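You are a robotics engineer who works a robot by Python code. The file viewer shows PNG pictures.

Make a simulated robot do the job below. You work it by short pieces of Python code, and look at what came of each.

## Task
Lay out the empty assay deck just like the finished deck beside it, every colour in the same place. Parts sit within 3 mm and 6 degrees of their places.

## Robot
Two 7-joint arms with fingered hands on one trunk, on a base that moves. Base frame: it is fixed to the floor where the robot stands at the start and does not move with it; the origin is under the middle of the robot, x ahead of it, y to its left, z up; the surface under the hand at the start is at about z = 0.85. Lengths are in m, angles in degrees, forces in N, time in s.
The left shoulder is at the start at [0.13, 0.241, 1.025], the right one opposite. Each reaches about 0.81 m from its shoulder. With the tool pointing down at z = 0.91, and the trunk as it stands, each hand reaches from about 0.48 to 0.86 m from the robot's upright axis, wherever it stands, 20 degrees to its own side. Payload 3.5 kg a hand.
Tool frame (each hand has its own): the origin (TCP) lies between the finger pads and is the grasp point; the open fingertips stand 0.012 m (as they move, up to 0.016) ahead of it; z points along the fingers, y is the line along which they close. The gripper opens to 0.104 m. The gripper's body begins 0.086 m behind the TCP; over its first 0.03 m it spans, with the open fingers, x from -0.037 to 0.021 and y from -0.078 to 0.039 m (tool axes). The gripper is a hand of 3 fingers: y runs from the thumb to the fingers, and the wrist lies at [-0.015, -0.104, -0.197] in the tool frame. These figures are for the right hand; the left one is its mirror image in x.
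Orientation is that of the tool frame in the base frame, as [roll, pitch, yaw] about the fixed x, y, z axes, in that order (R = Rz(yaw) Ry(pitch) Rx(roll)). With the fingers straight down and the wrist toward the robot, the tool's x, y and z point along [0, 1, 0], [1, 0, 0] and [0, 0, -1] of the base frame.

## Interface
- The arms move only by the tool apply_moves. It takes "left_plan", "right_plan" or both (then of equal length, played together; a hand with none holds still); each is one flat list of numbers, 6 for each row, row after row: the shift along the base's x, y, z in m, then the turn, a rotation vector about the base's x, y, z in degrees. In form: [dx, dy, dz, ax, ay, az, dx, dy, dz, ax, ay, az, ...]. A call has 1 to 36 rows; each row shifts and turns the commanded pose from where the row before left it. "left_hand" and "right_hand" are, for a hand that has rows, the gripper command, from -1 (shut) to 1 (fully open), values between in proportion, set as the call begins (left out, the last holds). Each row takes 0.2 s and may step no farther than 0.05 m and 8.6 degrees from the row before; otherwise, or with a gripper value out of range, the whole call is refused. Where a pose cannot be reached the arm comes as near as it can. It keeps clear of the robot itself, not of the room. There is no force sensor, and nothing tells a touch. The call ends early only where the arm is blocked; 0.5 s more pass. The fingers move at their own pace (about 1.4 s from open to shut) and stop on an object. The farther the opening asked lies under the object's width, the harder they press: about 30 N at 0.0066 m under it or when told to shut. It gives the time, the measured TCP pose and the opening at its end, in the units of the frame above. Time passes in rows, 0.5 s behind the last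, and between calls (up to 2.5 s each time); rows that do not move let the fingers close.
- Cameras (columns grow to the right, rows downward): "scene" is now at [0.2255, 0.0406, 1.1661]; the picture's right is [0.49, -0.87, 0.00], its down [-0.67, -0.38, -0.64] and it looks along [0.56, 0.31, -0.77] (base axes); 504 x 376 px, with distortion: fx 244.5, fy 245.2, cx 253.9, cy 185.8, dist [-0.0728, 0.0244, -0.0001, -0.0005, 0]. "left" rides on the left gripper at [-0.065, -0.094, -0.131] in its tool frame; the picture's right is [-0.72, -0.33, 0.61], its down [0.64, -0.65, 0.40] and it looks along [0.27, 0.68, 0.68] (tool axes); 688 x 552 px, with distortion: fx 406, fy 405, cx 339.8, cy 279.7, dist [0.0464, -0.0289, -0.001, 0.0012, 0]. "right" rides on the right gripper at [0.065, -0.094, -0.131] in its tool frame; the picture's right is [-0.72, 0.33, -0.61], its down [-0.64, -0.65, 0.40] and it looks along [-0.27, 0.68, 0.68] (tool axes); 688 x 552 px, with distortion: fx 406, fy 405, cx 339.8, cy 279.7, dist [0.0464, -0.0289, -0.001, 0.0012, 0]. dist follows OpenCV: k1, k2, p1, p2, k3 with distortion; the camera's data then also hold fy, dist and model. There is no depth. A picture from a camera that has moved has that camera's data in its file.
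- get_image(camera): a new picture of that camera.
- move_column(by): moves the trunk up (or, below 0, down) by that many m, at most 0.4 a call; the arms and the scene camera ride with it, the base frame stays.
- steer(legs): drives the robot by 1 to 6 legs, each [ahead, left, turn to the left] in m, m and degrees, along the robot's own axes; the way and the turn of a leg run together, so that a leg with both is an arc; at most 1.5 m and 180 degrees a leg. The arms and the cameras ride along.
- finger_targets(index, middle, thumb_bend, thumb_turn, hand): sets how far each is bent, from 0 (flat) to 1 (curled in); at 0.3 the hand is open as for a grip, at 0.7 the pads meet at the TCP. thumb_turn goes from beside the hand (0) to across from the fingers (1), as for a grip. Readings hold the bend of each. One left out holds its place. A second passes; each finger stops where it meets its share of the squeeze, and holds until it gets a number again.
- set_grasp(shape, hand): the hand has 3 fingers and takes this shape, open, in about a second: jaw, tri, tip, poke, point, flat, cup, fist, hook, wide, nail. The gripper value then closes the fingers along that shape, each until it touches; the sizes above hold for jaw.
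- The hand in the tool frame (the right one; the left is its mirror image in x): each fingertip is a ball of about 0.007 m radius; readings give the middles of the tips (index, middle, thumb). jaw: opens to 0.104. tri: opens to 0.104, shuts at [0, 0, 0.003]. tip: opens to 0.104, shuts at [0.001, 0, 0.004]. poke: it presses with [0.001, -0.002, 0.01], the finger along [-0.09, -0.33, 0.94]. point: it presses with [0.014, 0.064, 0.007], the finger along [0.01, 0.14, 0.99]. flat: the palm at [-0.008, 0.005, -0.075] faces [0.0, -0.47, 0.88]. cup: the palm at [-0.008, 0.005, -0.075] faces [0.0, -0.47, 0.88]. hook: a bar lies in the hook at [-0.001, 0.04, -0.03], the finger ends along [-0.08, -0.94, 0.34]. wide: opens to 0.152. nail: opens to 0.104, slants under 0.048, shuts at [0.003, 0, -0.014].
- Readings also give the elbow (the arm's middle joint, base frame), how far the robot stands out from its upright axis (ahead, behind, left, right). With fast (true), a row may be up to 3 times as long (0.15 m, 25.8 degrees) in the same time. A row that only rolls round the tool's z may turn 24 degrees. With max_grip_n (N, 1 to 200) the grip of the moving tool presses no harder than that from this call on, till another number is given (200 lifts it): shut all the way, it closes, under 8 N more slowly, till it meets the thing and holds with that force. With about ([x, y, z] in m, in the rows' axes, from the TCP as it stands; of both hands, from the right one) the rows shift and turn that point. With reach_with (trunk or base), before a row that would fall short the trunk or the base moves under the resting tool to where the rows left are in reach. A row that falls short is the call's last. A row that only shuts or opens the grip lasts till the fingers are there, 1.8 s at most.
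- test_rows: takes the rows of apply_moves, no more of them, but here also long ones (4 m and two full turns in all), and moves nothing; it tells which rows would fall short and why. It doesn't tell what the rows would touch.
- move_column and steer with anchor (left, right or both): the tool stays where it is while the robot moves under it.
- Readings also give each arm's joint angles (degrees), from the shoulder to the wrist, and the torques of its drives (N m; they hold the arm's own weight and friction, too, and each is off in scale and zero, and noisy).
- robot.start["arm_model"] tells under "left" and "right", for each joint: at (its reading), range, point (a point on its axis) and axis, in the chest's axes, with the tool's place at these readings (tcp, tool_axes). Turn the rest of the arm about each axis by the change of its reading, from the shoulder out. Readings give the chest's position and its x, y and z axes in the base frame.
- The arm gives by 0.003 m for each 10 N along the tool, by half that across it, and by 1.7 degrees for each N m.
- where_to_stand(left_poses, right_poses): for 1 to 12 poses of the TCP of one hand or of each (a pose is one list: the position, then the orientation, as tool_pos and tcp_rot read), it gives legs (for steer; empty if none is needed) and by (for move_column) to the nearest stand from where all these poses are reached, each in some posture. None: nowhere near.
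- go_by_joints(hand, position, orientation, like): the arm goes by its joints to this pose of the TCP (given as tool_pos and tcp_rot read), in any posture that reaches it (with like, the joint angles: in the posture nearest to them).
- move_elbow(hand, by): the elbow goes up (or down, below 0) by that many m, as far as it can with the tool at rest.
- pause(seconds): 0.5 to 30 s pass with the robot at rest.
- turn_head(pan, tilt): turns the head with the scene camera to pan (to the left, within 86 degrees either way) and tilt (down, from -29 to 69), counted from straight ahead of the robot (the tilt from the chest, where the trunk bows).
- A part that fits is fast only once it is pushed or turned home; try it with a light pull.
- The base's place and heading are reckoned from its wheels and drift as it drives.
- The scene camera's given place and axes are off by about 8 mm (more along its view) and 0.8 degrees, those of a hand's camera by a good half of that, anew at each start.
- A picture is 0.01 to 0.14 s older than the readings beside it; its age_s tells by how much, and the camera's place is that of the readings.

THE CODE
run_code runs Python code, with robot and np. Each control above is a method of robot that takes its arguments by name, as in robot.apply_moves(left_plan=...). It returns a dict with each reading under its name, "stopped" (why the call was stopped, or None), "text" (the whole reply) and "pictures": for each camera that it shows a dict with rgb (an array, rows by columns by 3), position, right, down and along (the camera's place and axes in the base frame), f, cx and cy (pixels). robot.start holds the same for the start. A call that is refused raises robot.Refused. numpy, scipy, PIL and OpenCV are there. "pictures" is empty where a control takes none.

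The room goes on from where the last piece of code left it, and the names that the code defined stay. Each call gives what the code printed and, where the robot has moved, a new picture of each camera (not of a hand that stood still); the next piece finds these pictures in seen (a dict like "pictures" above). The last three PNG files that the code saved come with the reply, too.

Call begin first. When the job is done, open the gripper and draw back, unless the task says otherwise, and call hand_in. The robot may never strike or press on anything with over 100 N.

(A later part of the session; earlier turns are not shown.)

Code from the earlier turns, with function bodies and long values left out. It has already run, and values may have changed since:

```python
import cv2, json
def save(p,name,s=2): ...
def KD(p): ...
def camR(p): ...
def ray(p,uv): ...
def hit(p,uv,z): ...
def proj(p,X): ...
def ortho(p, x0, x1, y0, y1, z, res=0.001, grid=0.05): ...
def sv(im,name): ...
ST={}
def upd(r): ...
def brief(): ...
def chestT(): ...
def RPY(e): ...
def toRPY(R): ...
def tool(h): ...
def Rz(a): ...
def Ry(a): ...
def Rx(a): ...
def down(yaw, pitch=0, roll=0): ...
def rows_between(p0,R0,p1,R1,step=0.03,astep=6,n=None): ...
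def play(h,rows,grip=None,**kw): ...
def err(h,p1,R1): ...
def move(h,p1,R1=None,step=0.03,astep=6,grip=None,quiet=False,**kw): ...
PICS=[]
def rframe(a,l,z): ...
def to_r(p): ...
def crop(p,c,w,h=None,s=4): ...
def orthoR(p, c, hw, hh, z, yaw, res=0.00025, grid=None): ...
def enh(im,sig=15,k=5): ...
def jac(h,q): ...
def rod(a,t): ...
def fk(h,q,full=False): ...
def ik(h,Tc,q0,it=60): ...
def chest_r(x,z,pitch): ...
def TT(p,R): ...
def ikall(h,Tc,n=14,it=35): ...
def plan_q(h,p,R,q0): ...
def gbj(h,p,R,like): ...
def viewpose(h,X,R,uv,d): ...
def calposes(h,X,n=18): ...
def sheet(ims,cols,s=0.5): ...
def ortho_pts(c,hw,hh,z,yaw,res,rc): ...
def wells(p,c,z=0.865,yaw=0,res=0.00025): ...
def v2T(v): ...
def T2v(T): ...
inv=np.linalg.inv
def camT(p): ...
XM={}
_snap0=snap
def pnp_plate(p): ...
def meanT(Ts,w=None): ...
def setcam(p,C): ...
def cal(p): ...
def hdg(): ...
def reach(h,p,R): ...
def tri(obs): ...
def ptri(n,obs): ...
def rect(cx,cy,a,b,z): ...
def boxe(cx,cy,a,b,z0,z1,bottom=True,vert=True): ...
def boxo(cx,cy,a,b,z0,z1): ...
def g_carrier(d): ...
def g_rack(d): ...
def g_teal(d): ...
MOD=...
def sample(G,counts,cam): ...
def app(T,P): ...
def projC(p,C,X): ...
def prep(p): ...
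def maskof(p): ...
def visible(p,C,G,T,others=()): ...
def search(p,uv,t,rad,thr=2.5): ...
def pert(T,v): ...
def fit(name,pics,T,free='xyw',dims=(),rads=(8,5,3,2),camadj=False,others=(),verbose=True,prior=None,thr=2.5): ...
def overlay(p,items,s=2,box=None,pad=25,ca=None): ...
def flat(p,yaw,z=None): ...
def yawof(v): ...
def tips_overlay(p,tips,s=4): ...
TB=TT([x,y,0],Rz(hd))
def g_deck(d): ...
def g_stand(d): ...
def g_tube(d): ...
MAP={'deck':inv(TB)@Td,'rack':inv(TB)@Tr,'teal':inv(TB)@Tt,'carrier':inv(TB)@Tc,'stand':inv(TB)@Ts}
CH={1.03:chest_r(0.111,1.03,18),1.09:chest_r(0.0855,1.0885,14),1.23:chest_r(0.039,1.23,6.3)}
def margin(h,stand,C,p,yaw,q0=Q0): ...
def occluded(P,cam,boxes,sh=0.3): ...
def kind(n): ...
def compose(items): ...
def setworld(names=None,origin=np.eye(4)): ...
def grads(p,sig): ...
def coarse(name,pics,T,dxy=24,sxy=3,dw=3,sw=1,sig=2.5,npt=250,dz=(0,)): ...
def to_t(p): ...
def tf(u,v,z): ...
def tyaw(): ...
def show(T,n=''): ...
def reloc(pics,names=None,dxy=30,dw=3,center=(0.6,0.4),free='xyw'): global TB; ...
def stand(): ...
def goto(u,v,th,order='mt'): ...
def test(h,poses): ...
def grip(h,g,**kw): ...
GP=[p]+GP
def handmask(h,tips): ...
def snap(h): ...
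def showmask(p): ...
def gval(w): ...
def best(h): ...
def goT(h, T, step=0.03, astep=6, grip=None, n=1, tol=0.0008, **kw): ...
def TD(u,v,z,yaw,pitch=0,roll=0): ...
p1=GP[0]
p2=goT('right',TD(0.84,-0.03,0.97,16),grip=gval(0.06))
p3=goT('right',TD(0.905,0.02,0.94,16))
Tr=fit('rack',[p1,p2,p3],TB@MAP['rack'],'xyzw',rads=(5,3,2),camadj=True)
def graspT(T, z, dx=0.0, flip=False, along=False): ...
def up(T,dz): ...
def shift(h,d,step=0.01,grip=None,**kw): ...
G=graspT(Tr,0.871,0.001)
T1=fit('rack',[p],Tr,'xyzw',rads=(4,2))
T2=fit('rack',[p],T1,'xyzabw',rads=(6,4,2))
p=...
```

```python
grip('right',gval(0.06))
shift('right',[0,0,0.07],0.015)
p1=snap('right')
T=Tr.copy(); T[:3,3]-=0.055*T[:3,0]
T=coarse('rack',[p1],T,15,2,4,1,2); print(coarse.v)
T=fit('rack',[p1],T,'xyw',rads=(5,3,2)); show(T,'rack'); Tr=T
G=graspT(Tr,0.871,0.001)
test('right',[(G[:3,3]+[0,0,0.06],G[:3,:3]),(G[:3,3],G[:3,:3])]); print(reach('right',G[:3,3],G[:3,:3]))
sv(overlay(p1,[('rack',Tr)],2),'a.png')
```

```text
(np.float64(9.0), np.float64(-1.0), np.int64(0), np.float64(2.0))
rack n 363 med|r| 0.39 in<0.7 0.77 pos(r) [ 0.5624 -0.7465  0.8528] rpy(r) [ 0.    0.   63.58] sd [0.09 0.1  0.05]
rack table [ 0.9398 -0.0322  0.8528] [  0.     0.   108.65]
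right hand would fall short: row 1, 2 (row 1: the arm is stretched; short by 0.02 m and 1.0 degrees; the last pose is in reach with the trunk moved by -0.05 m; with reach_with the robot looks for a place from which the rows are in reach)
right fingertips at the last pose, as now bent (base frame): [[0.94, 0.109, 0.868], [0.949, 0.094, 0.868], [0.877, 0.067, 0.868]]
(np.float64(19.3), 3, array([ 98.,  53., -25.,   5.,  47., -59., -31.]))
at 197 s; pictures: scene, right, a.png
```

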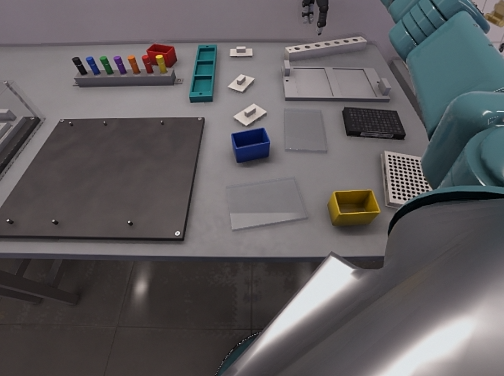

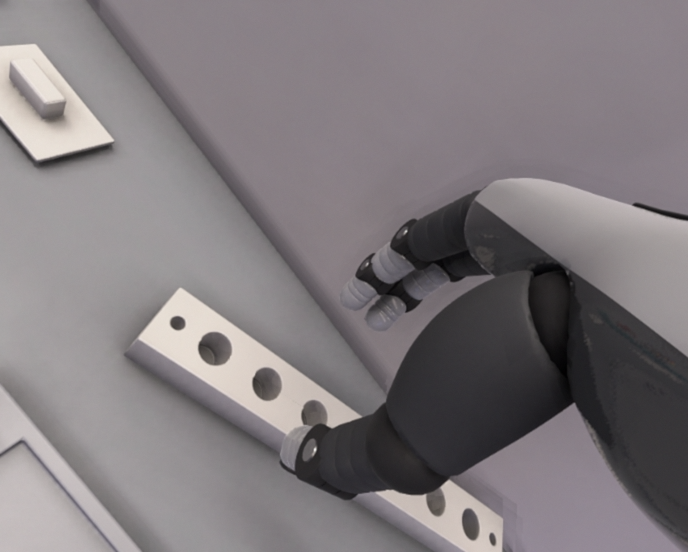

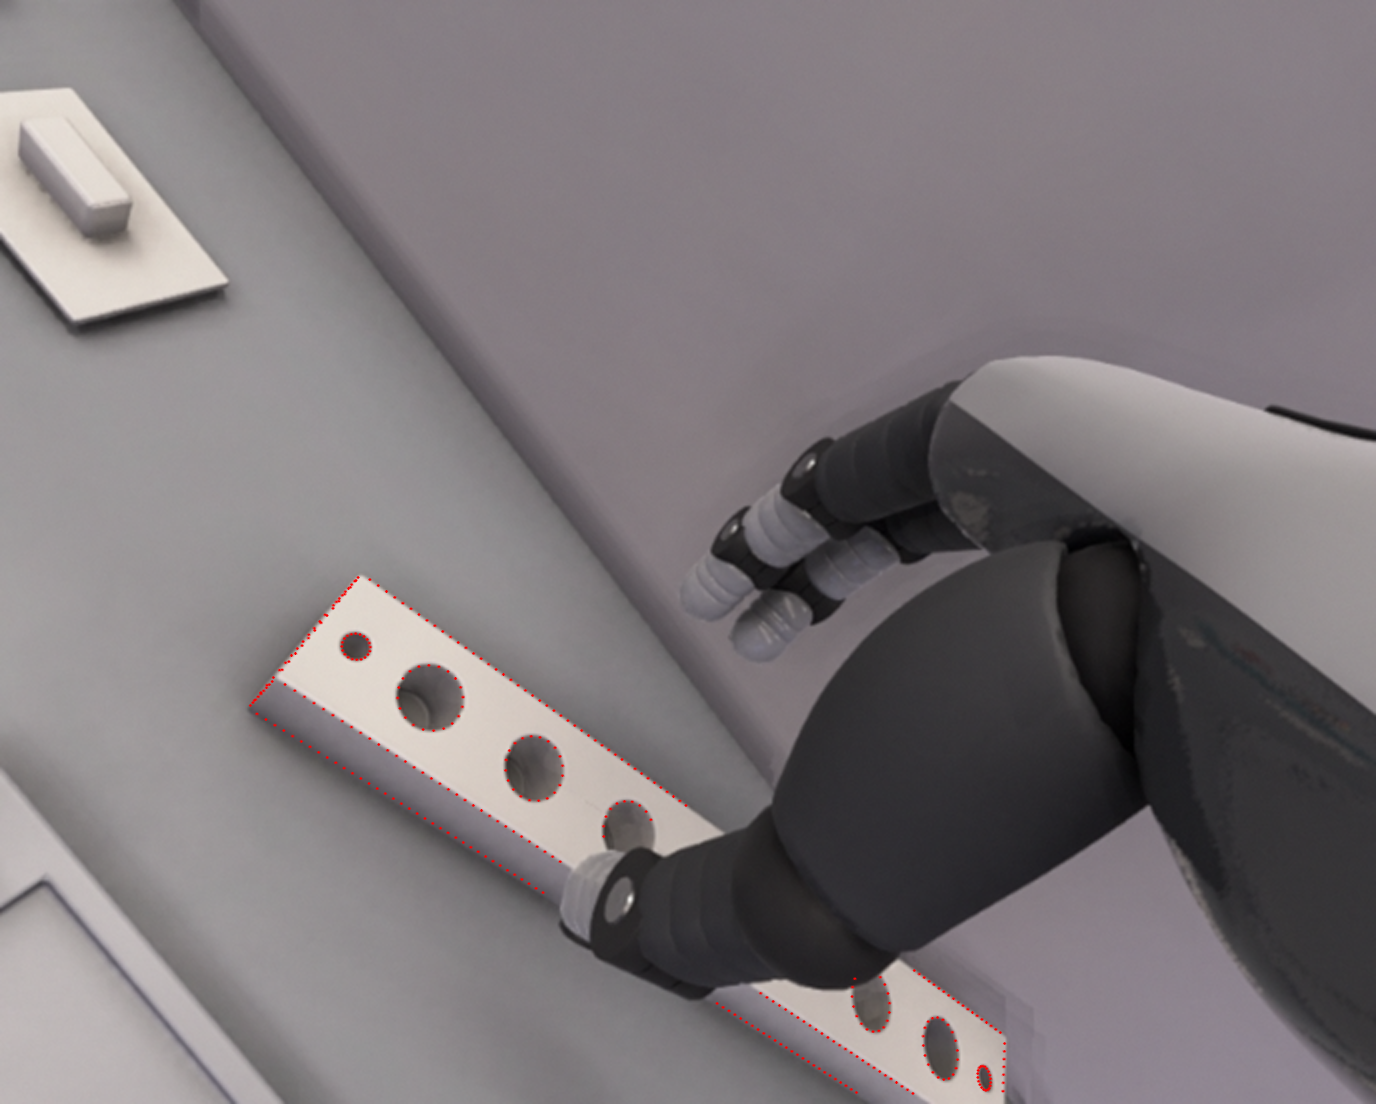

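```python
G=graspT(Tr,0.871,0.058)
p=goT('right',up(G,0.03)); T=fit('rack',[p],Tr,'xyw',rads=(5,3,2))
if fit.q[2]>0.6:
    p=goT('right',G,step=0.01)
    grip('right',-1,max_grip_n=15); print(ST['right_grip_width'],ST['right_fingertips'])
    shift('right',Tr[:3,0]*0.058,0.008)
    grip('right',gval(0.06))
    shift('right',[0,0,0.06],0.015)
    T=Tr.copy(); T[:3,3]+=0.058*T[:3,0]
    G=graspT(T,0.871,0.001)
    p=goT('right',up(G,0.05))
    T=coarse('rack',[p],T,10,2,4,1,2); print(coarse.v)
    Tr=fit('rack',[p],T,'xyw',rads=(5,3,2)); show(Tr,'rack')
sv(overlay(p,[('rack',Tr)],2),'a.png')
```

```text
right at [0.9211 0.0226 0.8995] err [-0.2 -0.2 -1.5] [ 0.48 -0.24  0.22] q [ 88  63 -50  38  68 -63  -5] w 0.0591
rack n 310 med|r| 0.39 in<0.7 0.80 pos(r) [ 0.5628 -0.7466  0.8528] rpy(r) [ 0.    0.   63.64] sd [0.08 0.09 0.05]
right at [0.9218 0.0241 0.8722] err [0.3 1.4 1.2] [-0.08  0.15  0.17] q [ 85  62 -49  36  68 -60  -6] w 0.0591
0.0287 [[0.0055, 0.0192, 0.0042], [-0.0109, 0.0212, 0.0046], [-0.0002, -0.0232, 0.0032]]
right at [0.9219 0.0246 0.9214] err [0.8 1.  0.4] [0.04 0.19 0.31] q [ 94  62 -51  34  66 -66  -6] w 0.0591
(np.float64(0.0), np.float64(2.0), np.int64(0), np.float64(0.0))
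rack n 380 med|r| 0.40 in<0.7 0.77 pos(r) [ 0.5894 -0.6947  0.8528] rpy(r) [ 0.    0.   64.08] sd [0.07 0.09 0.05]
rack table [0.9222 0.0236 0.8528] [  0.     0.   109.15]
at 206 s; pictures: scene, right, a.png
```

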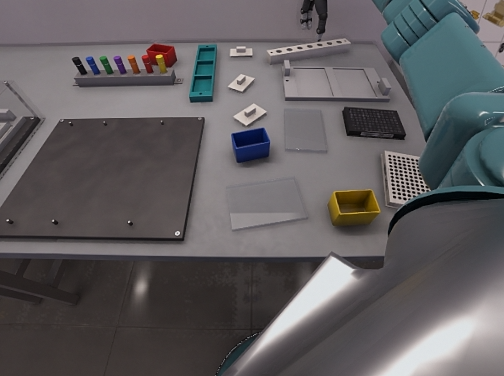

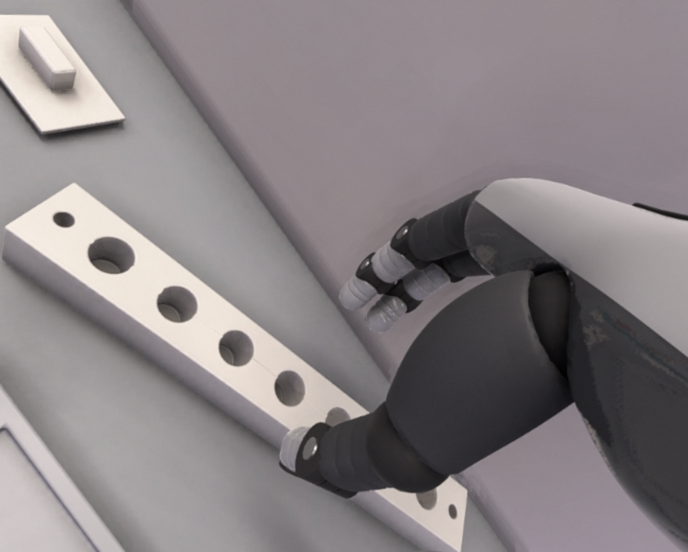

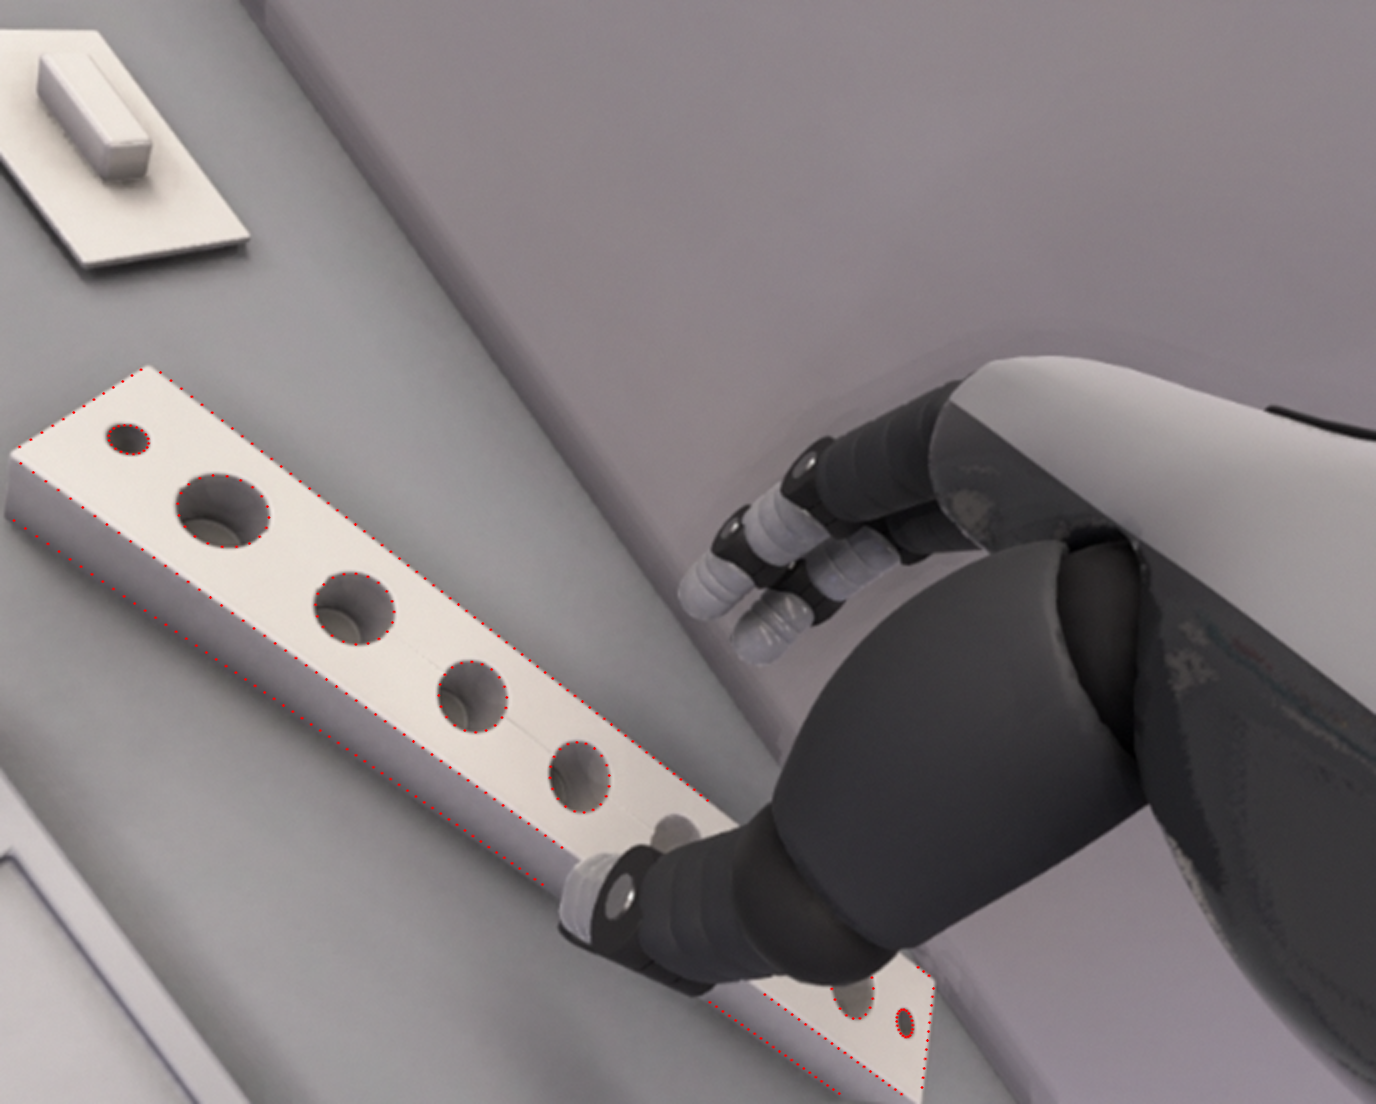

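```python
pa=p
G=graspT(Tr,0.871,0.001)
pb=goT('right',up(G,0.025)); pc=goT('right',G,step=0.01)
T1=fit('rack',[pa,pb,pc],Tr,'xyzw',dims=['W','H','r','p','R','L'],rads=(4,2,2),camadj=True); print('in tool',(inv(pc['T'])@T1)[:3,3].round(4))
if fit.q[2]>0.7:
    T1=T1; MOD['rack'][1].update(fit.d)
    grip('right',-1,max_grip_n=22); print(ST['right_grip_width'],ST['right_fingertips'])
    p=snap('right'); T2=fit('rack',[p],T1,'xyzabw',rads=(8,6,4,2)); show(T2)
    shift('right',tf(-0.01,0,0.03)-tf(0,0,0),0.008)
    p2=snap('right'); T3=fit('rack',[p2],p2['T']@inv(p['T'])@T2,'xyzabw',rads=(10,6,4,2)); show(T3)
    HOLD=inv(p2['T'])@T3; print(HOLD.round(4))
    sv(overlay(p2,[('rack',T3)],2),'a.png')
```

```text
right at [0.9213 0.0229 0.8951] err [-0.3 -1.7 -0.9] [-0.04 -0.34 -0.31] q [ 88  63 -50  37  68 -62  -5] w 0.0591
right at [0.9219 0.0262 0.8705] err [-0.3  1.7 -0.5] [-0.1   0.17 -0.27] q [ 85  62 -50  35  69 -60  -6] w 0.0591
rack n 1145 med|r| 0.13 in<0.7 0.91 pos(r) [ 0.5889 -0.6945  0.8545] rpy(r) [ 0.    0.   64.08] sd [0.29 0.3  0.37 0.05]
    {'W': 33.41, 'H': 23.15, 'r': 3.52, 'p': 32.92, 'R': 8.6, 'L': 260.74} [0.08 0.2  0.06 0.04 0.04 0.24]
in tool [-0.0027 -0.0011  0.016 ]
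0.0264 [[0.0052, 0.0192, 0.0036], [-0.0108, 0.0196, 0.0038], [-0.0001, -0.0235, 0.0034]]
rack n 360 med|r| 0.14 in<0.7 0.93 pos(r) [ 0.5883 -0.6948  0.8542] rpy(r) [-0.16  0.1  63.89] sd [0.12 0.1  0.11 0.13 0.22 0.06]
 table [0.9215 0.0227 0.8542] [ -0.16   0.1  108.96]
rack n 289 med|r| 0.13 in<0.7 0.96 pos(r) [ 0.5823 -0.6869  0.8833] rpy(r) [ 0.23 -0.23 63.41] sd [0.15 0.12 0.12 0.14 0.27 0.07]
 table [0.9117 0.024  0.8833] [  0.23  -0.23 108.47]
[[ 1.      0.0071 -0.0041 -0.0029]
 [ 0.0071 -1.      0.     -0.0015]
 [-0.0041 -0.     -1.      0.0165]
 [ 0.      0.      0.      1.    ]]
at 211 s; pictures: scene, right, a.png
```

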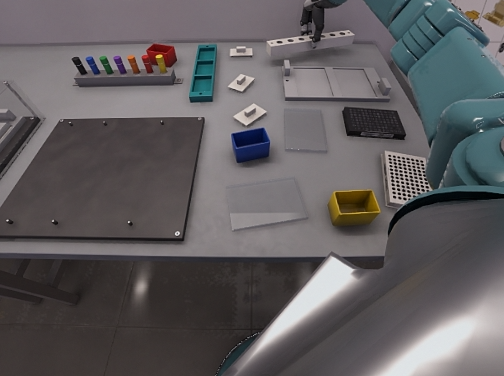

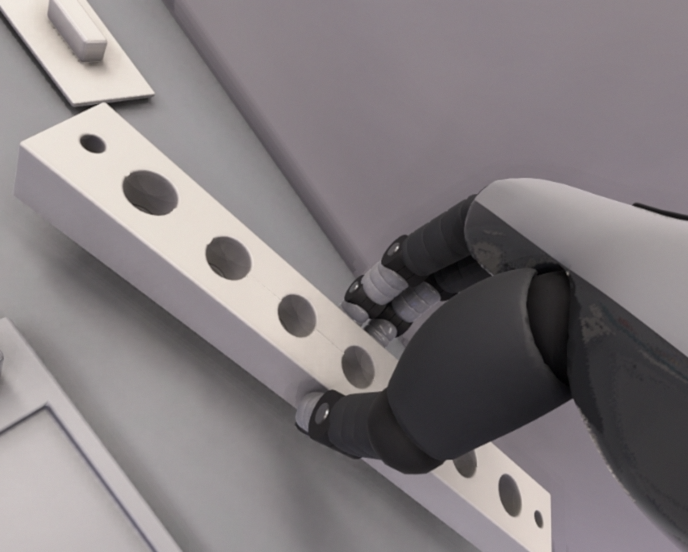

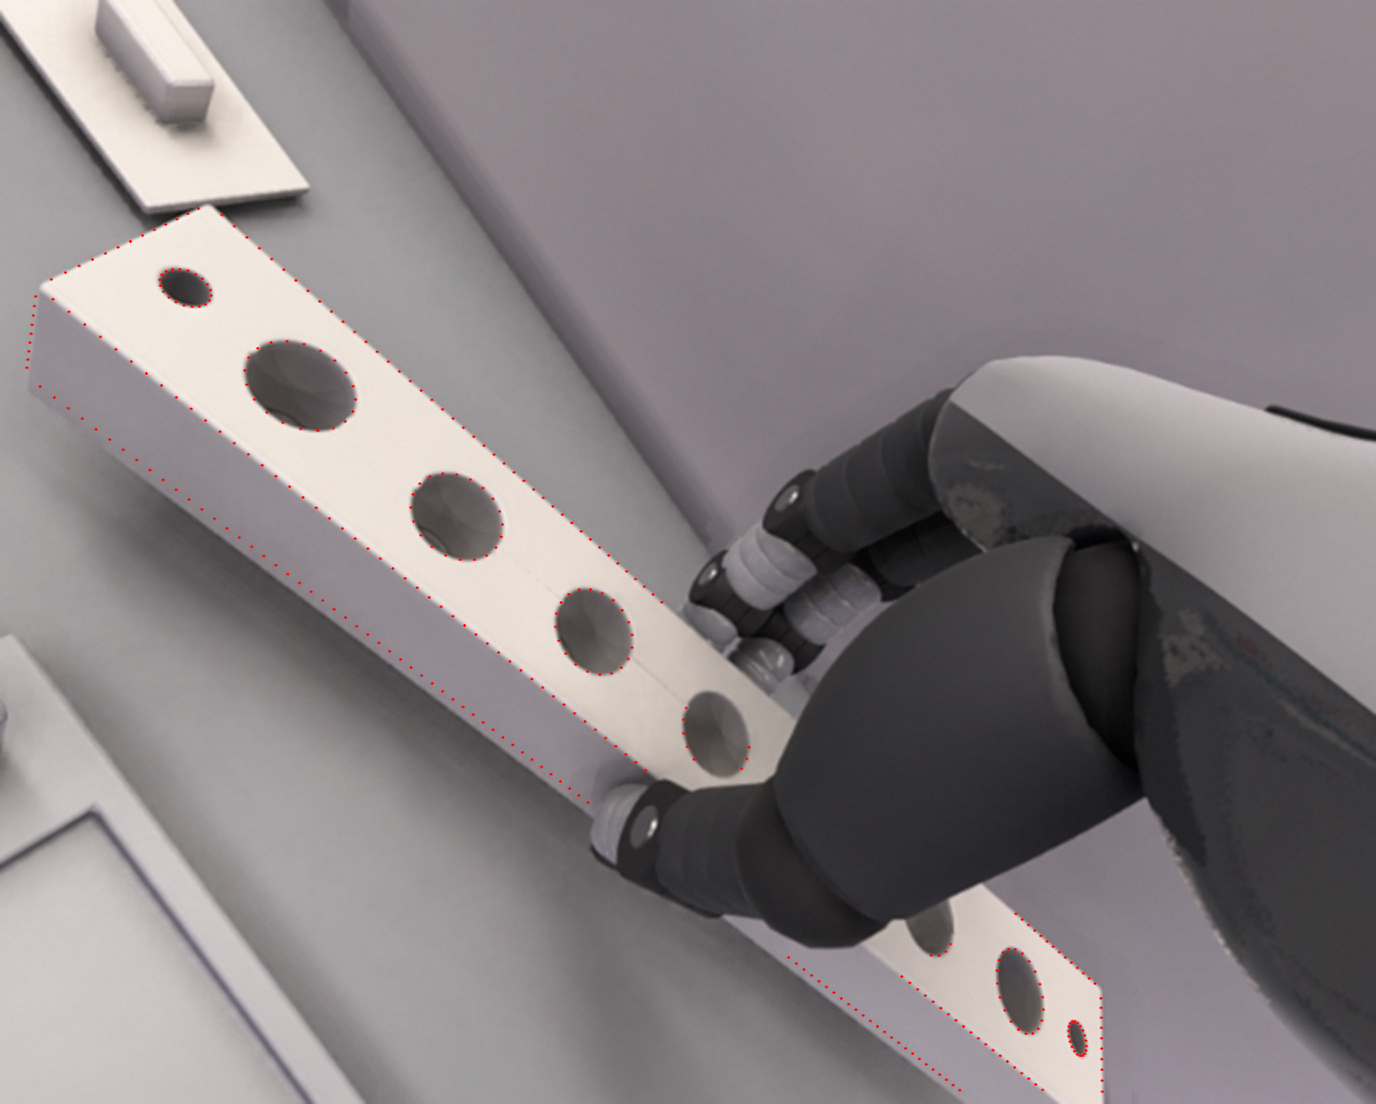

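```python
MOD['rack'][1]['H']+=4; T3=T3@TT([0,0,-0.004],np.eye(3))
T3=fit('rack',[p2],T3,'xyzabw',dims=['H'],rads=(5,3,2)); MOD['rack'][1].update(fit.d); HOLD=inv(p2['T'])@T3; print(HOLD[:3,3])
MAP.pop('rack')
for th in(30,45,60):
    print(th,[int(min(margin('right',(0.0,v,th),CH[1.09],[0.477,0.5977,zz],90,[90,30,-55,90,80,-80,0])[0] for zz in(0.88,1.0))) for v in np.arange(0.1,0.71,0.05)])
p=goT('right',TD(0.88,0.024,1.0,19),step=0.02)
p=goT('right',TD(0.65,0.15,1.03,45))
```

```text
rack n 363 med|r| 0.10 in<0.7 0.97 pos(r) [ 0.5824 -0.6869  0.8793] rpy(r) [ 0.2  -0.23 63.41] sd [0.16 0.12 0.35 0.14 0.26 0.06]
    {'H': 27.11} [0.29]
[-0.00292917 -0.00150258  0.02045681]
30 [-1, -1, 19, 30, 36, 34, 32, 25, 18, 14, 11, 10, 11]
45 [23, 36, 35, 33, 32, 25, 17, 10, 6, 3, 2, 4, 8]
60 [35, 33, 32, 28, 19, 11, 5, 1, -1, -1, 1, -1, -1]
right at [0.8796 0.0232 1.0008] err [-0.3 -0.8  0.8] [-0.01 -0.36  0.33] q [ 98  71 -52  57  66 -78   5] w 0.0255
right at [0.6505 0.1497 1.0299] err [ 0.5 -0.2 -0.1] [-0.23 -0.06 -0.4 ] q [ 89  83 -45 114  82 -86  29] w 0.025
at 215 s; pictures: scene, right
```

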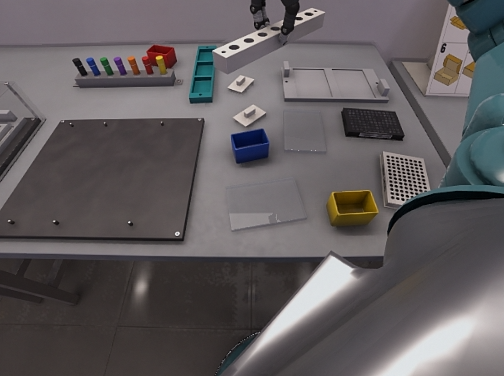

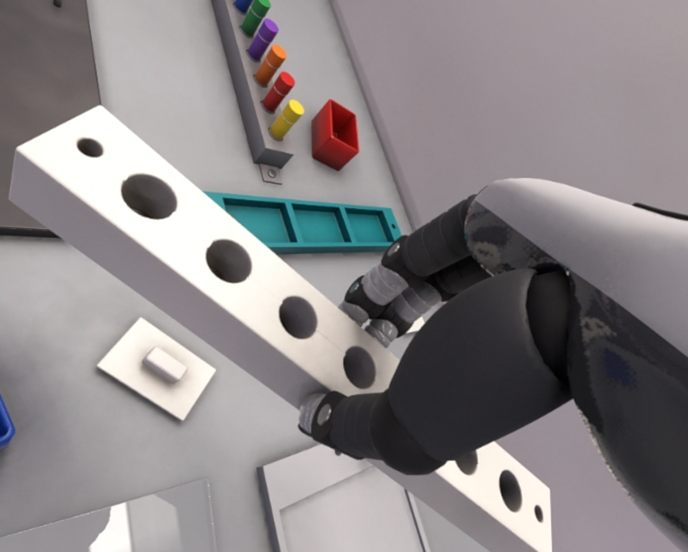

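```python
def inhand(p,name,H,rads=(6,4,2),free='xyzabw',verbose=False,**kw):
    T=fit(name,[p],p['T']@H,free,rads=rads,verbose=verbose,**kw); H2=inv(p['T'])@T
    print(' in hand',(H2[:3,3]*1000).round(1),'tilt',toRPY(H2[:3,:3]@Rx(180)).round(2),'q',np.round(fit.q,2)); return H2
def maskheld(p,name,H,pad=6):
    gf,d=MOD[name]; m=p['mask'].copy(); C=camT(p)
    for b in gf(d)['boxes']:
        lo,hi=b[:2]; P=[]
        cs=np.array([[x,y,z] for x in(lo[0],hi[0]) for y in(lo[1],hi[1]) for z in(lo[2],hi[2])])
        P=np.vstack([a+(c-a)*np.linspace(0,1,6)[:,None] for a in cs for c in cs])
        uv=projC(p,C,app(p['T']@H,P/1000)); mm=np.zeros_like(m); cv2.fillPoly(mm,[cv2.convexHull(np.clip(uv,-2000,2000).astype(np.int32))],1)
        m|=cv2.dilate(mm,np.ones((2*pad+1,2*pad+1)))
    q={k:v for k,v in p.items() if not isinstance(k,tuple)}; q['mask']=m; return q
HOLD=inhand(p,'rack',HOLD)
goto(0.0,0.22,45)
p1=goT('right',TD(0.55,0.42,1.03,70)); HOLD=inhand(p1,'rack',HOLD)
reloc([maskheld(p1,'rack',HOLD)],dxy=15,dw=1.5)
p2=goT('right',TD(0.477,0.5,0.98,90)); HOLD=inhand(p2,'rack',HOLD)
sv(np.hstack([overlay(maskheld(p,'rack',HOLD),[('world',TB)],1) for p in(p1,p2)]),'a.png')
```

```text
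in hand [-3.6 -1.3 20.5] tilt [ 0.26  0.42 -0.77] q [366.     0.1    0.99]
stand [ 0.002  0.223 45.164] out [0.545, 0.24, 0.593, 0.604]
right at [0.547  0.421  1.0296] err [-3.1  0.5 -0.4] [-0.18  0.11 -0.21] q [ 93  57 -47 113  80 -91  26] w 0.025
 in hand [-3.5 -1.3 20.4] tilt [ 0.1   0.38 -0.53] q [364.     0.13   0.99]
reloc shift [-1.5  1.2  0. ] 0.01 q [206.     0.11   1.  ]
right at [0.4785 0.5004 0.9763] err [ 1.4  0.7 -3.7] [0.21 0.08 0.08] q [ 90  44 -53 111  79 -83  16] w 0.0249
 in hand [-2.7 -1.4 20.6] tilt [-0.06  0.63 -0.41] q [355.     0.13   0.97]
at 220 s; pictures: scene, right, left, a.png
```

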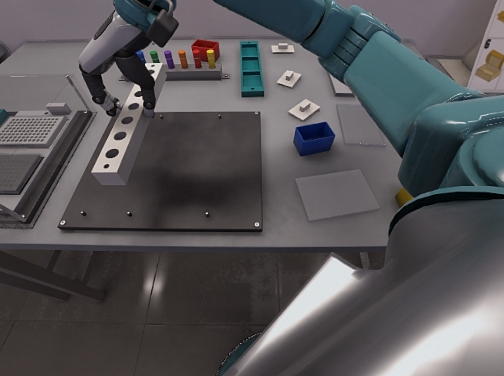

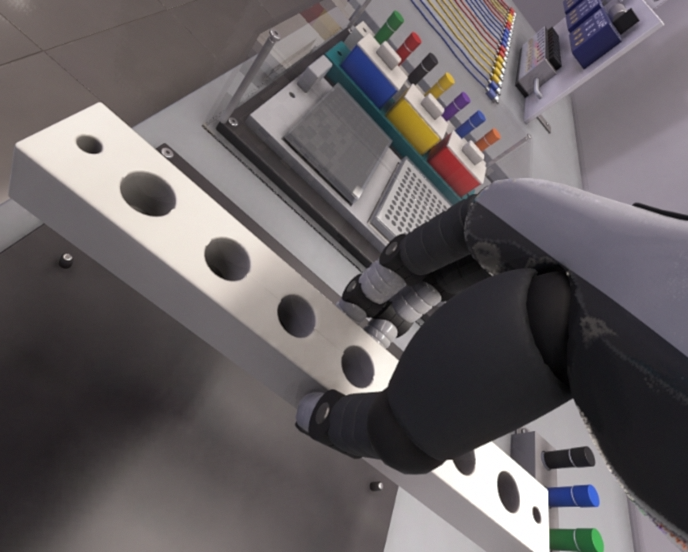

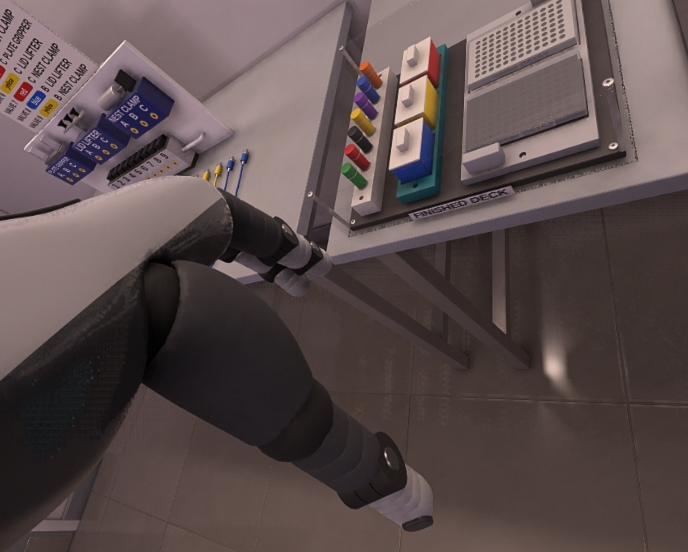

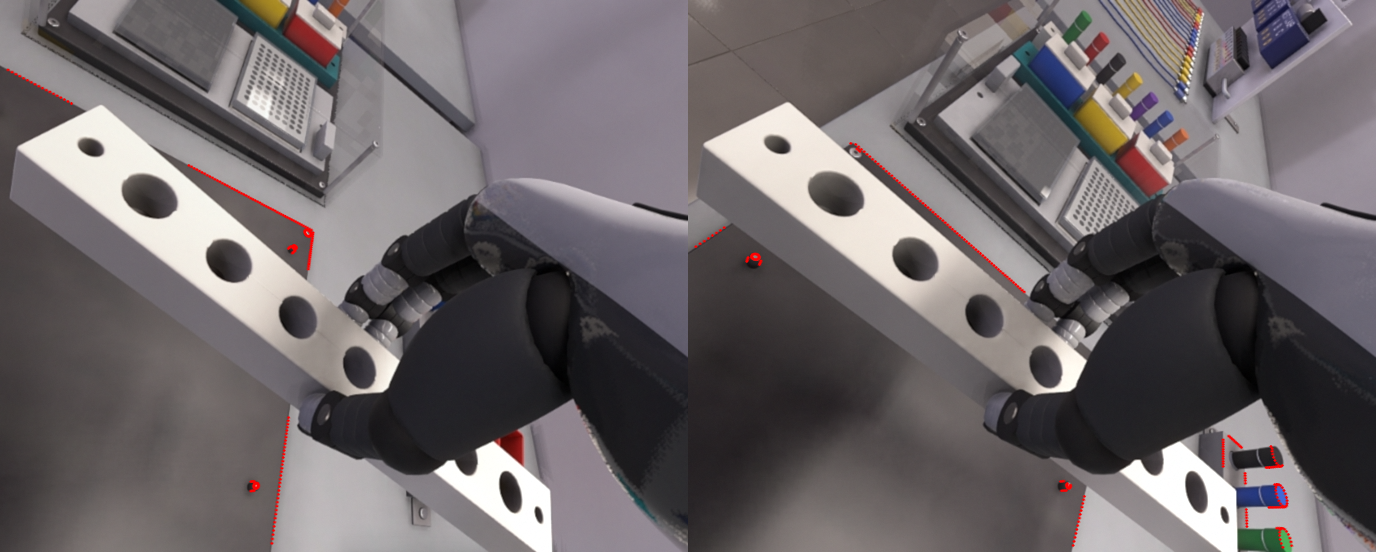

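```python
DK=MOD['deck'][1]
def slot(name,Td):
    v={'rack':DK['v1'],'teal':DK['v2'],'carrier':DK['v3']}[name]
    return Td@TT([DK['u0']/1000,v/1000,0],np.eye(3))
def align_sym(Tg,T):
    return Tg if Tg[:3,0]@T[:3,0]>0 else Tg@TT([0,0,0],Rz(180))
p3=goT('right',TD(0.477,0.56,0.94,90)); HOLD=inhand(p3,'rack',HOLD)
ms=[maskheld(p,'rack',HOLD) for p in(p1,p2,p3)]
Td=fit('deck',ms,TB@MAP['deck'],'xyzw',rads=(4,2,2),camadj=True); show(Td,'deck')
Tg=align_sym(slot('rack',Td),p3['T']@HOLD)
p4=goT('right',up(Tg,0.03)@inv(HOLD),step=0.02,n=2); HOLD=inhand(p4,'rack',HOLD)
m4=maskheld(p4,'rack',HOLD); Td4=fit('deck',[m4],Td,'xyzw',rads=(3,2),prior=dict(x=.4,y=.4,z=.4,w=.08)); show(Td4,'deck')
def rel(T,Tg,L=0.121):
    M=inv(Tg)@T; a=app(M,[L,0,0])-[L,0,0]; b=app(M,[-L,0,0])-[-L,0,0]
    print(' rel mid',(M[:3,3]*1000).round(2),'ends',(a*1000).round(2),(b*1000).round(2),'rpy',toRPY(M[:3,:3]).round(2)); return M
rel(p4['T']@HOLD,align_sym(slot('rack',Td4),Tg))
sv(np.hstack([overlay(m4,[('deck',Td4)],1),overlay(p4,[('rack',p4['T']@HOLD)],1)]),'a.png')
```

```text
right at [0.4772 0.5607 0.9445] err [0.1 0.7 4.5] [0.2  0.05 0.06] q [ 89  35 -58 101  72 -79  14] w 0.0249
 in hand [-2.6 -1.5 20.6] tilt [ 0.03  0.72 -0.37] q [357.     0.15   0.98]
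deck n 357 med|r| 0.08 in<0.7 0.98 pos(r) [ 0.5089 -0.1631  0.8603] rpy(r) [  0.     0.   -45.05] sd [0.38 0.43 0.36 0.08]
deck table [0.4773 0.4675 0.8603] [0.  0.  0.1]
right at [0.4744 0.6    0.9107] err [ 0.1  1.1 -0.2] [ 0.28 -0.01 -0.13] q [ 87  29 -61  94  66 -75  13] w 0.0249
 in hand [-2.6 -1.6 20.7] tilt [ 0.24  0.8  -0.35] q [361.     0.13   0.98]
Traceback (most recent call last):
  File "code39", line 13, in <module>
    m4=maskheld(p4,'rack',HOLD); Td4=fit('deck',[m4],Td,'xyzw',rads=(3,2),prior=dict(x=.4,y=.4,z=.4,w=.08)); show(Td4,'deck')
                                     ~~~^^^^^^^^^^^^^^^^^^^^^^^^^^^^^^^^^^^^^^^^^^^^^^^^^^^^^^^^^^^^^^^^^^^
  File "code21", line 125, in fit
    r=np.concatenate(allr); sd=np.sqrt(np.diag(inv(A)))
ValueError: need at least one array to concatenate
at 223 s; pictures: scene, right
```

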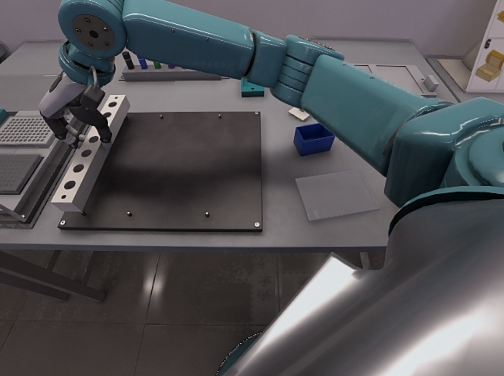

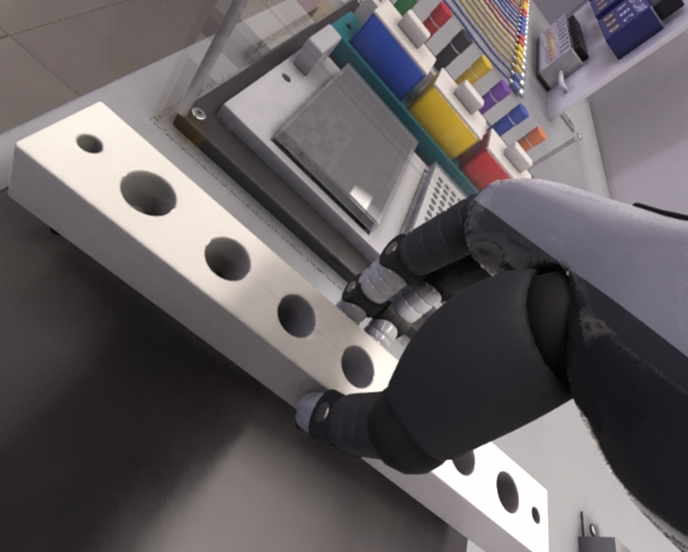

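```python
def rel(T,Tg,L=0.121):
    M=inv(Tg)@T; a=app(M,[L,0,0])-[L,0,0]; b=app(M,[-L,0,0])-[-L,0,0]
    print(' rel mid',(M[:3,3]*1000).round(2),'ends',(a*1000).round(2),(b*1000).round(2),'rpy',toRPY(M[:3,:3]).round(2)); return M
print(to_t(tool('left')[0]))
T=TD(0.23,0.66,0.96,0,0); print(reach('left',T[:3,3],T[:3,:3]))
goT('left',TD(0.18,0.68,1.05,10,0))
pl=goT('left',T)
pr=snap('right')
sv(overlay(pl,[('deck',Td),('rack',pr['T']@HOLD)],2),'a.png')
```

```text
[0.06742436 0.79591725 1.1219    ]
(np.float64(0.0), 17, array([ 93.,  54., -60., 127.,  81., -78.,  27.]))
left at [0.181  0.6802 1.0508] err [0.9 0.3 0.8] [-0.1  -0.23 -0.04] q [100  56 -46 126  91 -93  33] w 0.1037
left at [0.2288 0.6619 0.96  ] err [-1.5  1.6 -0. ] [0.21 0.38 0.18] q [ 88  52 -53 127  79 -82  26] w 0.1037
at 226 s; pictures: scene, left, a.png
```

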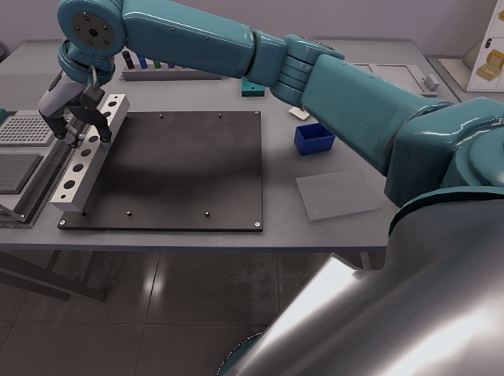

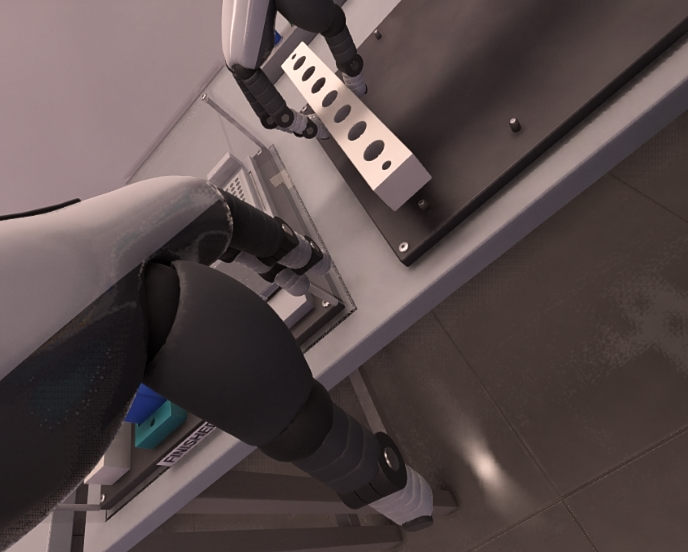

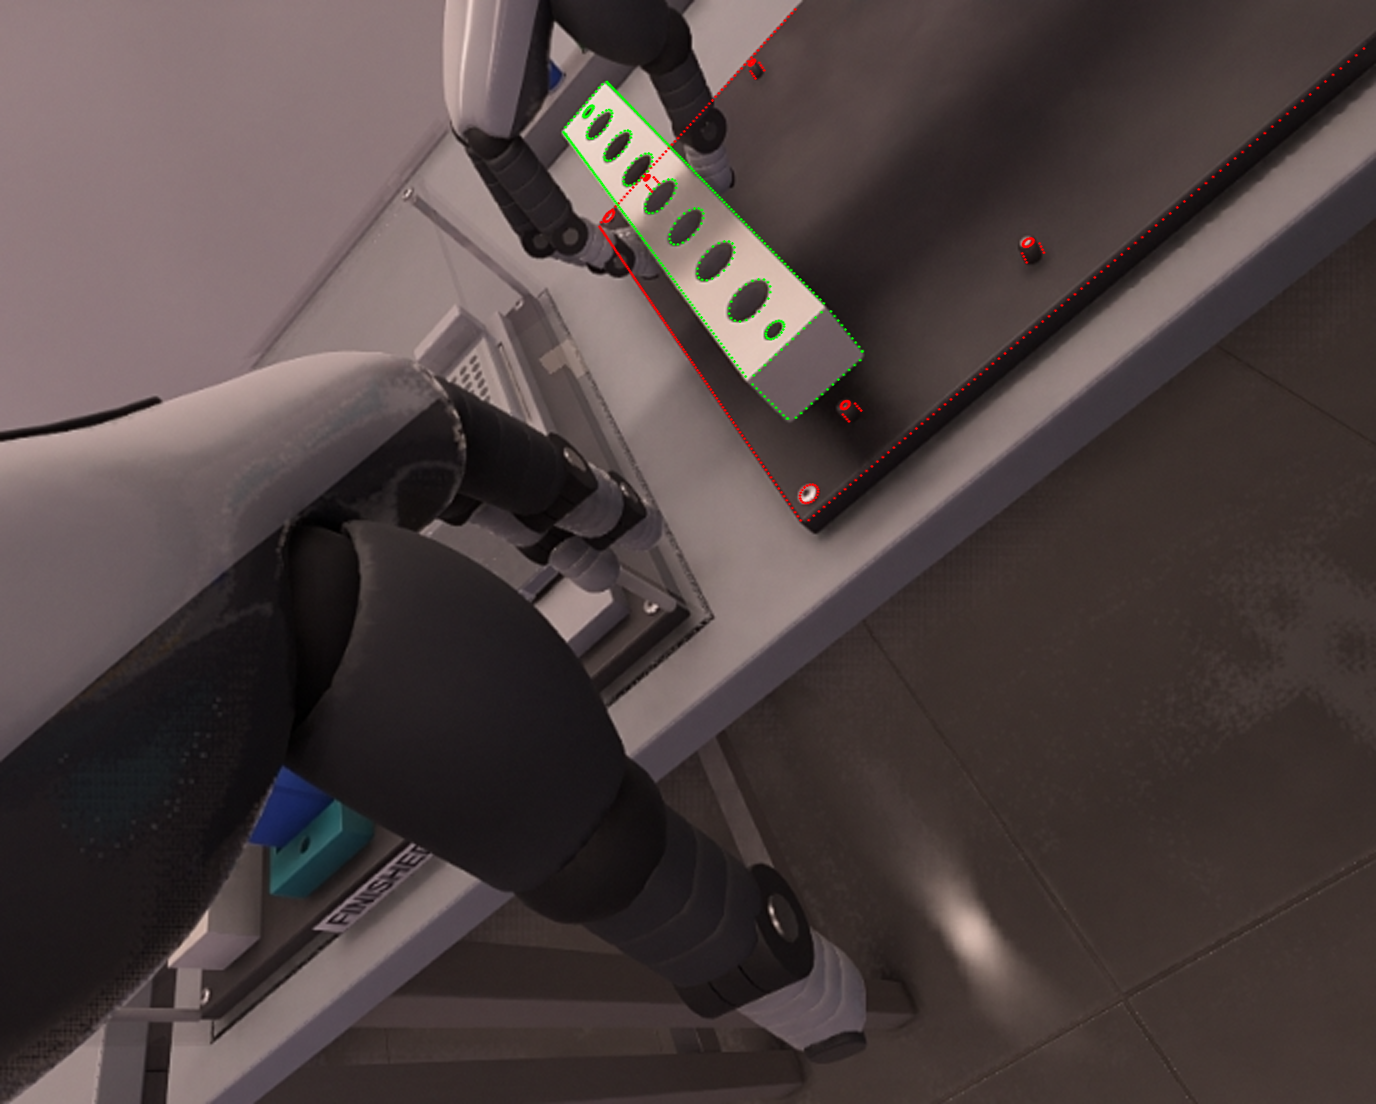

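```python
def geo(n): return MOD[kind(n)][0](MOD[kind(n)][1])
def measure(h,name,oh=None):
    global HOLD
    p=snap(h); HOLD=inhand(p,name,HOLD); Tp=p['T']@HOLD
    Tg=align_sym(slot(name,Td),Tp); print('own:',end=''); M=rel(Tp,Tg)
    if oh:
        q=snap(oh); pri=dict(x=.8,y=.8,z=.8,w=.2,a=.2,b=.2)
        D=fit('deck',[q],Td,'xyzw',rads=(3,2),prior=pri,others=[(geo(name),Tp)],verbose=False); q1=fit.q
        P=fit(name,[q],D@inv(Td)@Tp,'xyzabw',rads=(3,2),prior=pri,verbose=False)
        print('other:',np.round(q1,2),np.round(fit.q,2),end=''); M2=rel(P,align_sym(slot(name,D),Tp)); measure.q=q; measure.D=D; measure.P=P
        M=meanT([M,M2],[0.4,0.6])
    return Tg@M,Tg,p
def correct(h,Tp,Tdes,step=0.01,**kw):
    # move the tool so that the held part goes from Tp to Tdes
    T0=Tp@inv(HOLD); T1=Tdes@inv(HOLD)
    return play(h,rows_between(T0[:3,3],T0[:3,:3],T1[:3,3],T1[:3,:3],step,3),**kw)
Tp,Tg,p=measure('right','rack','left')
correct('right',Tp,up(Tg,0.013),0.006)
Tp,Tg,p=measure('right','rack','left')
correct('right',Tp,up(Tg,0.012),0.006)
Tp,Tg,p=measure('right','rack','left')
sv(overlay(measure.q,[('deck',measure.D),('rack',measure.P)],4,box=(260,20,560,290)),'a.png')
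```

```text
in hand [-2.6 -1.6 20.7] tilt [ 0.25  0.83 -0.34] q [363.     0.13   0.97]
own: rel mid [-0.39 -0.52 29.95] ends [-0.39 -0.85 29.93] [-0.39 -0.19 29.97] rpy [-0.04  0.01 -0.16]
other: [360.     0.26   0.74] [452.     0.14   1.  ] rel mid [ 0.24 -0.67 29.69] ends [ 0.24 -0.93 29.86] [ 0.24 -0.4  29.51] rpy [-0.03 -0.08 -0.12]
 in hand [-2.6 -1.6 20.7] tilt [ 0.28  0.86 -0.34] q [362.     0.13   0.99]
own: rel mid [-0.8  -0.68 12.15] ends [-0.81  0.11 12.32] [-0.8  -1.47 11.97] rpy [-0.05 -0.08  0.37]
other: [336.     0.26   0.76] [451.     0.13   1.  ] rel mid [-0.04 -0.41 11.79] ends [-0.04  0.39 12.11] [-0.04 -1.21 11.47] rpy [-0.04 -0.15  0.38]
 in hand [-2.6 -1.6 20.7] tilt [ 0.27  0.88 -0.33] q [363.     0.13   0.99]
own: rel mid [-0.86  0.56 12.34] ends [-0.86  0.31 12.57] [-0.86  0.82 12.11] rpy [-0.07 -0.11 -0.12]
other: [339.     0.26   0.73] [451.     0.16   1.  ] rel mid [-0.06  0.52 12.09] ends [-0.06  0.43 12.42] [-0.06  0.62 11.75] rpy [-0.06 -0.16 -0.05]
at 227 s; pictures: scene, right, a.png
```

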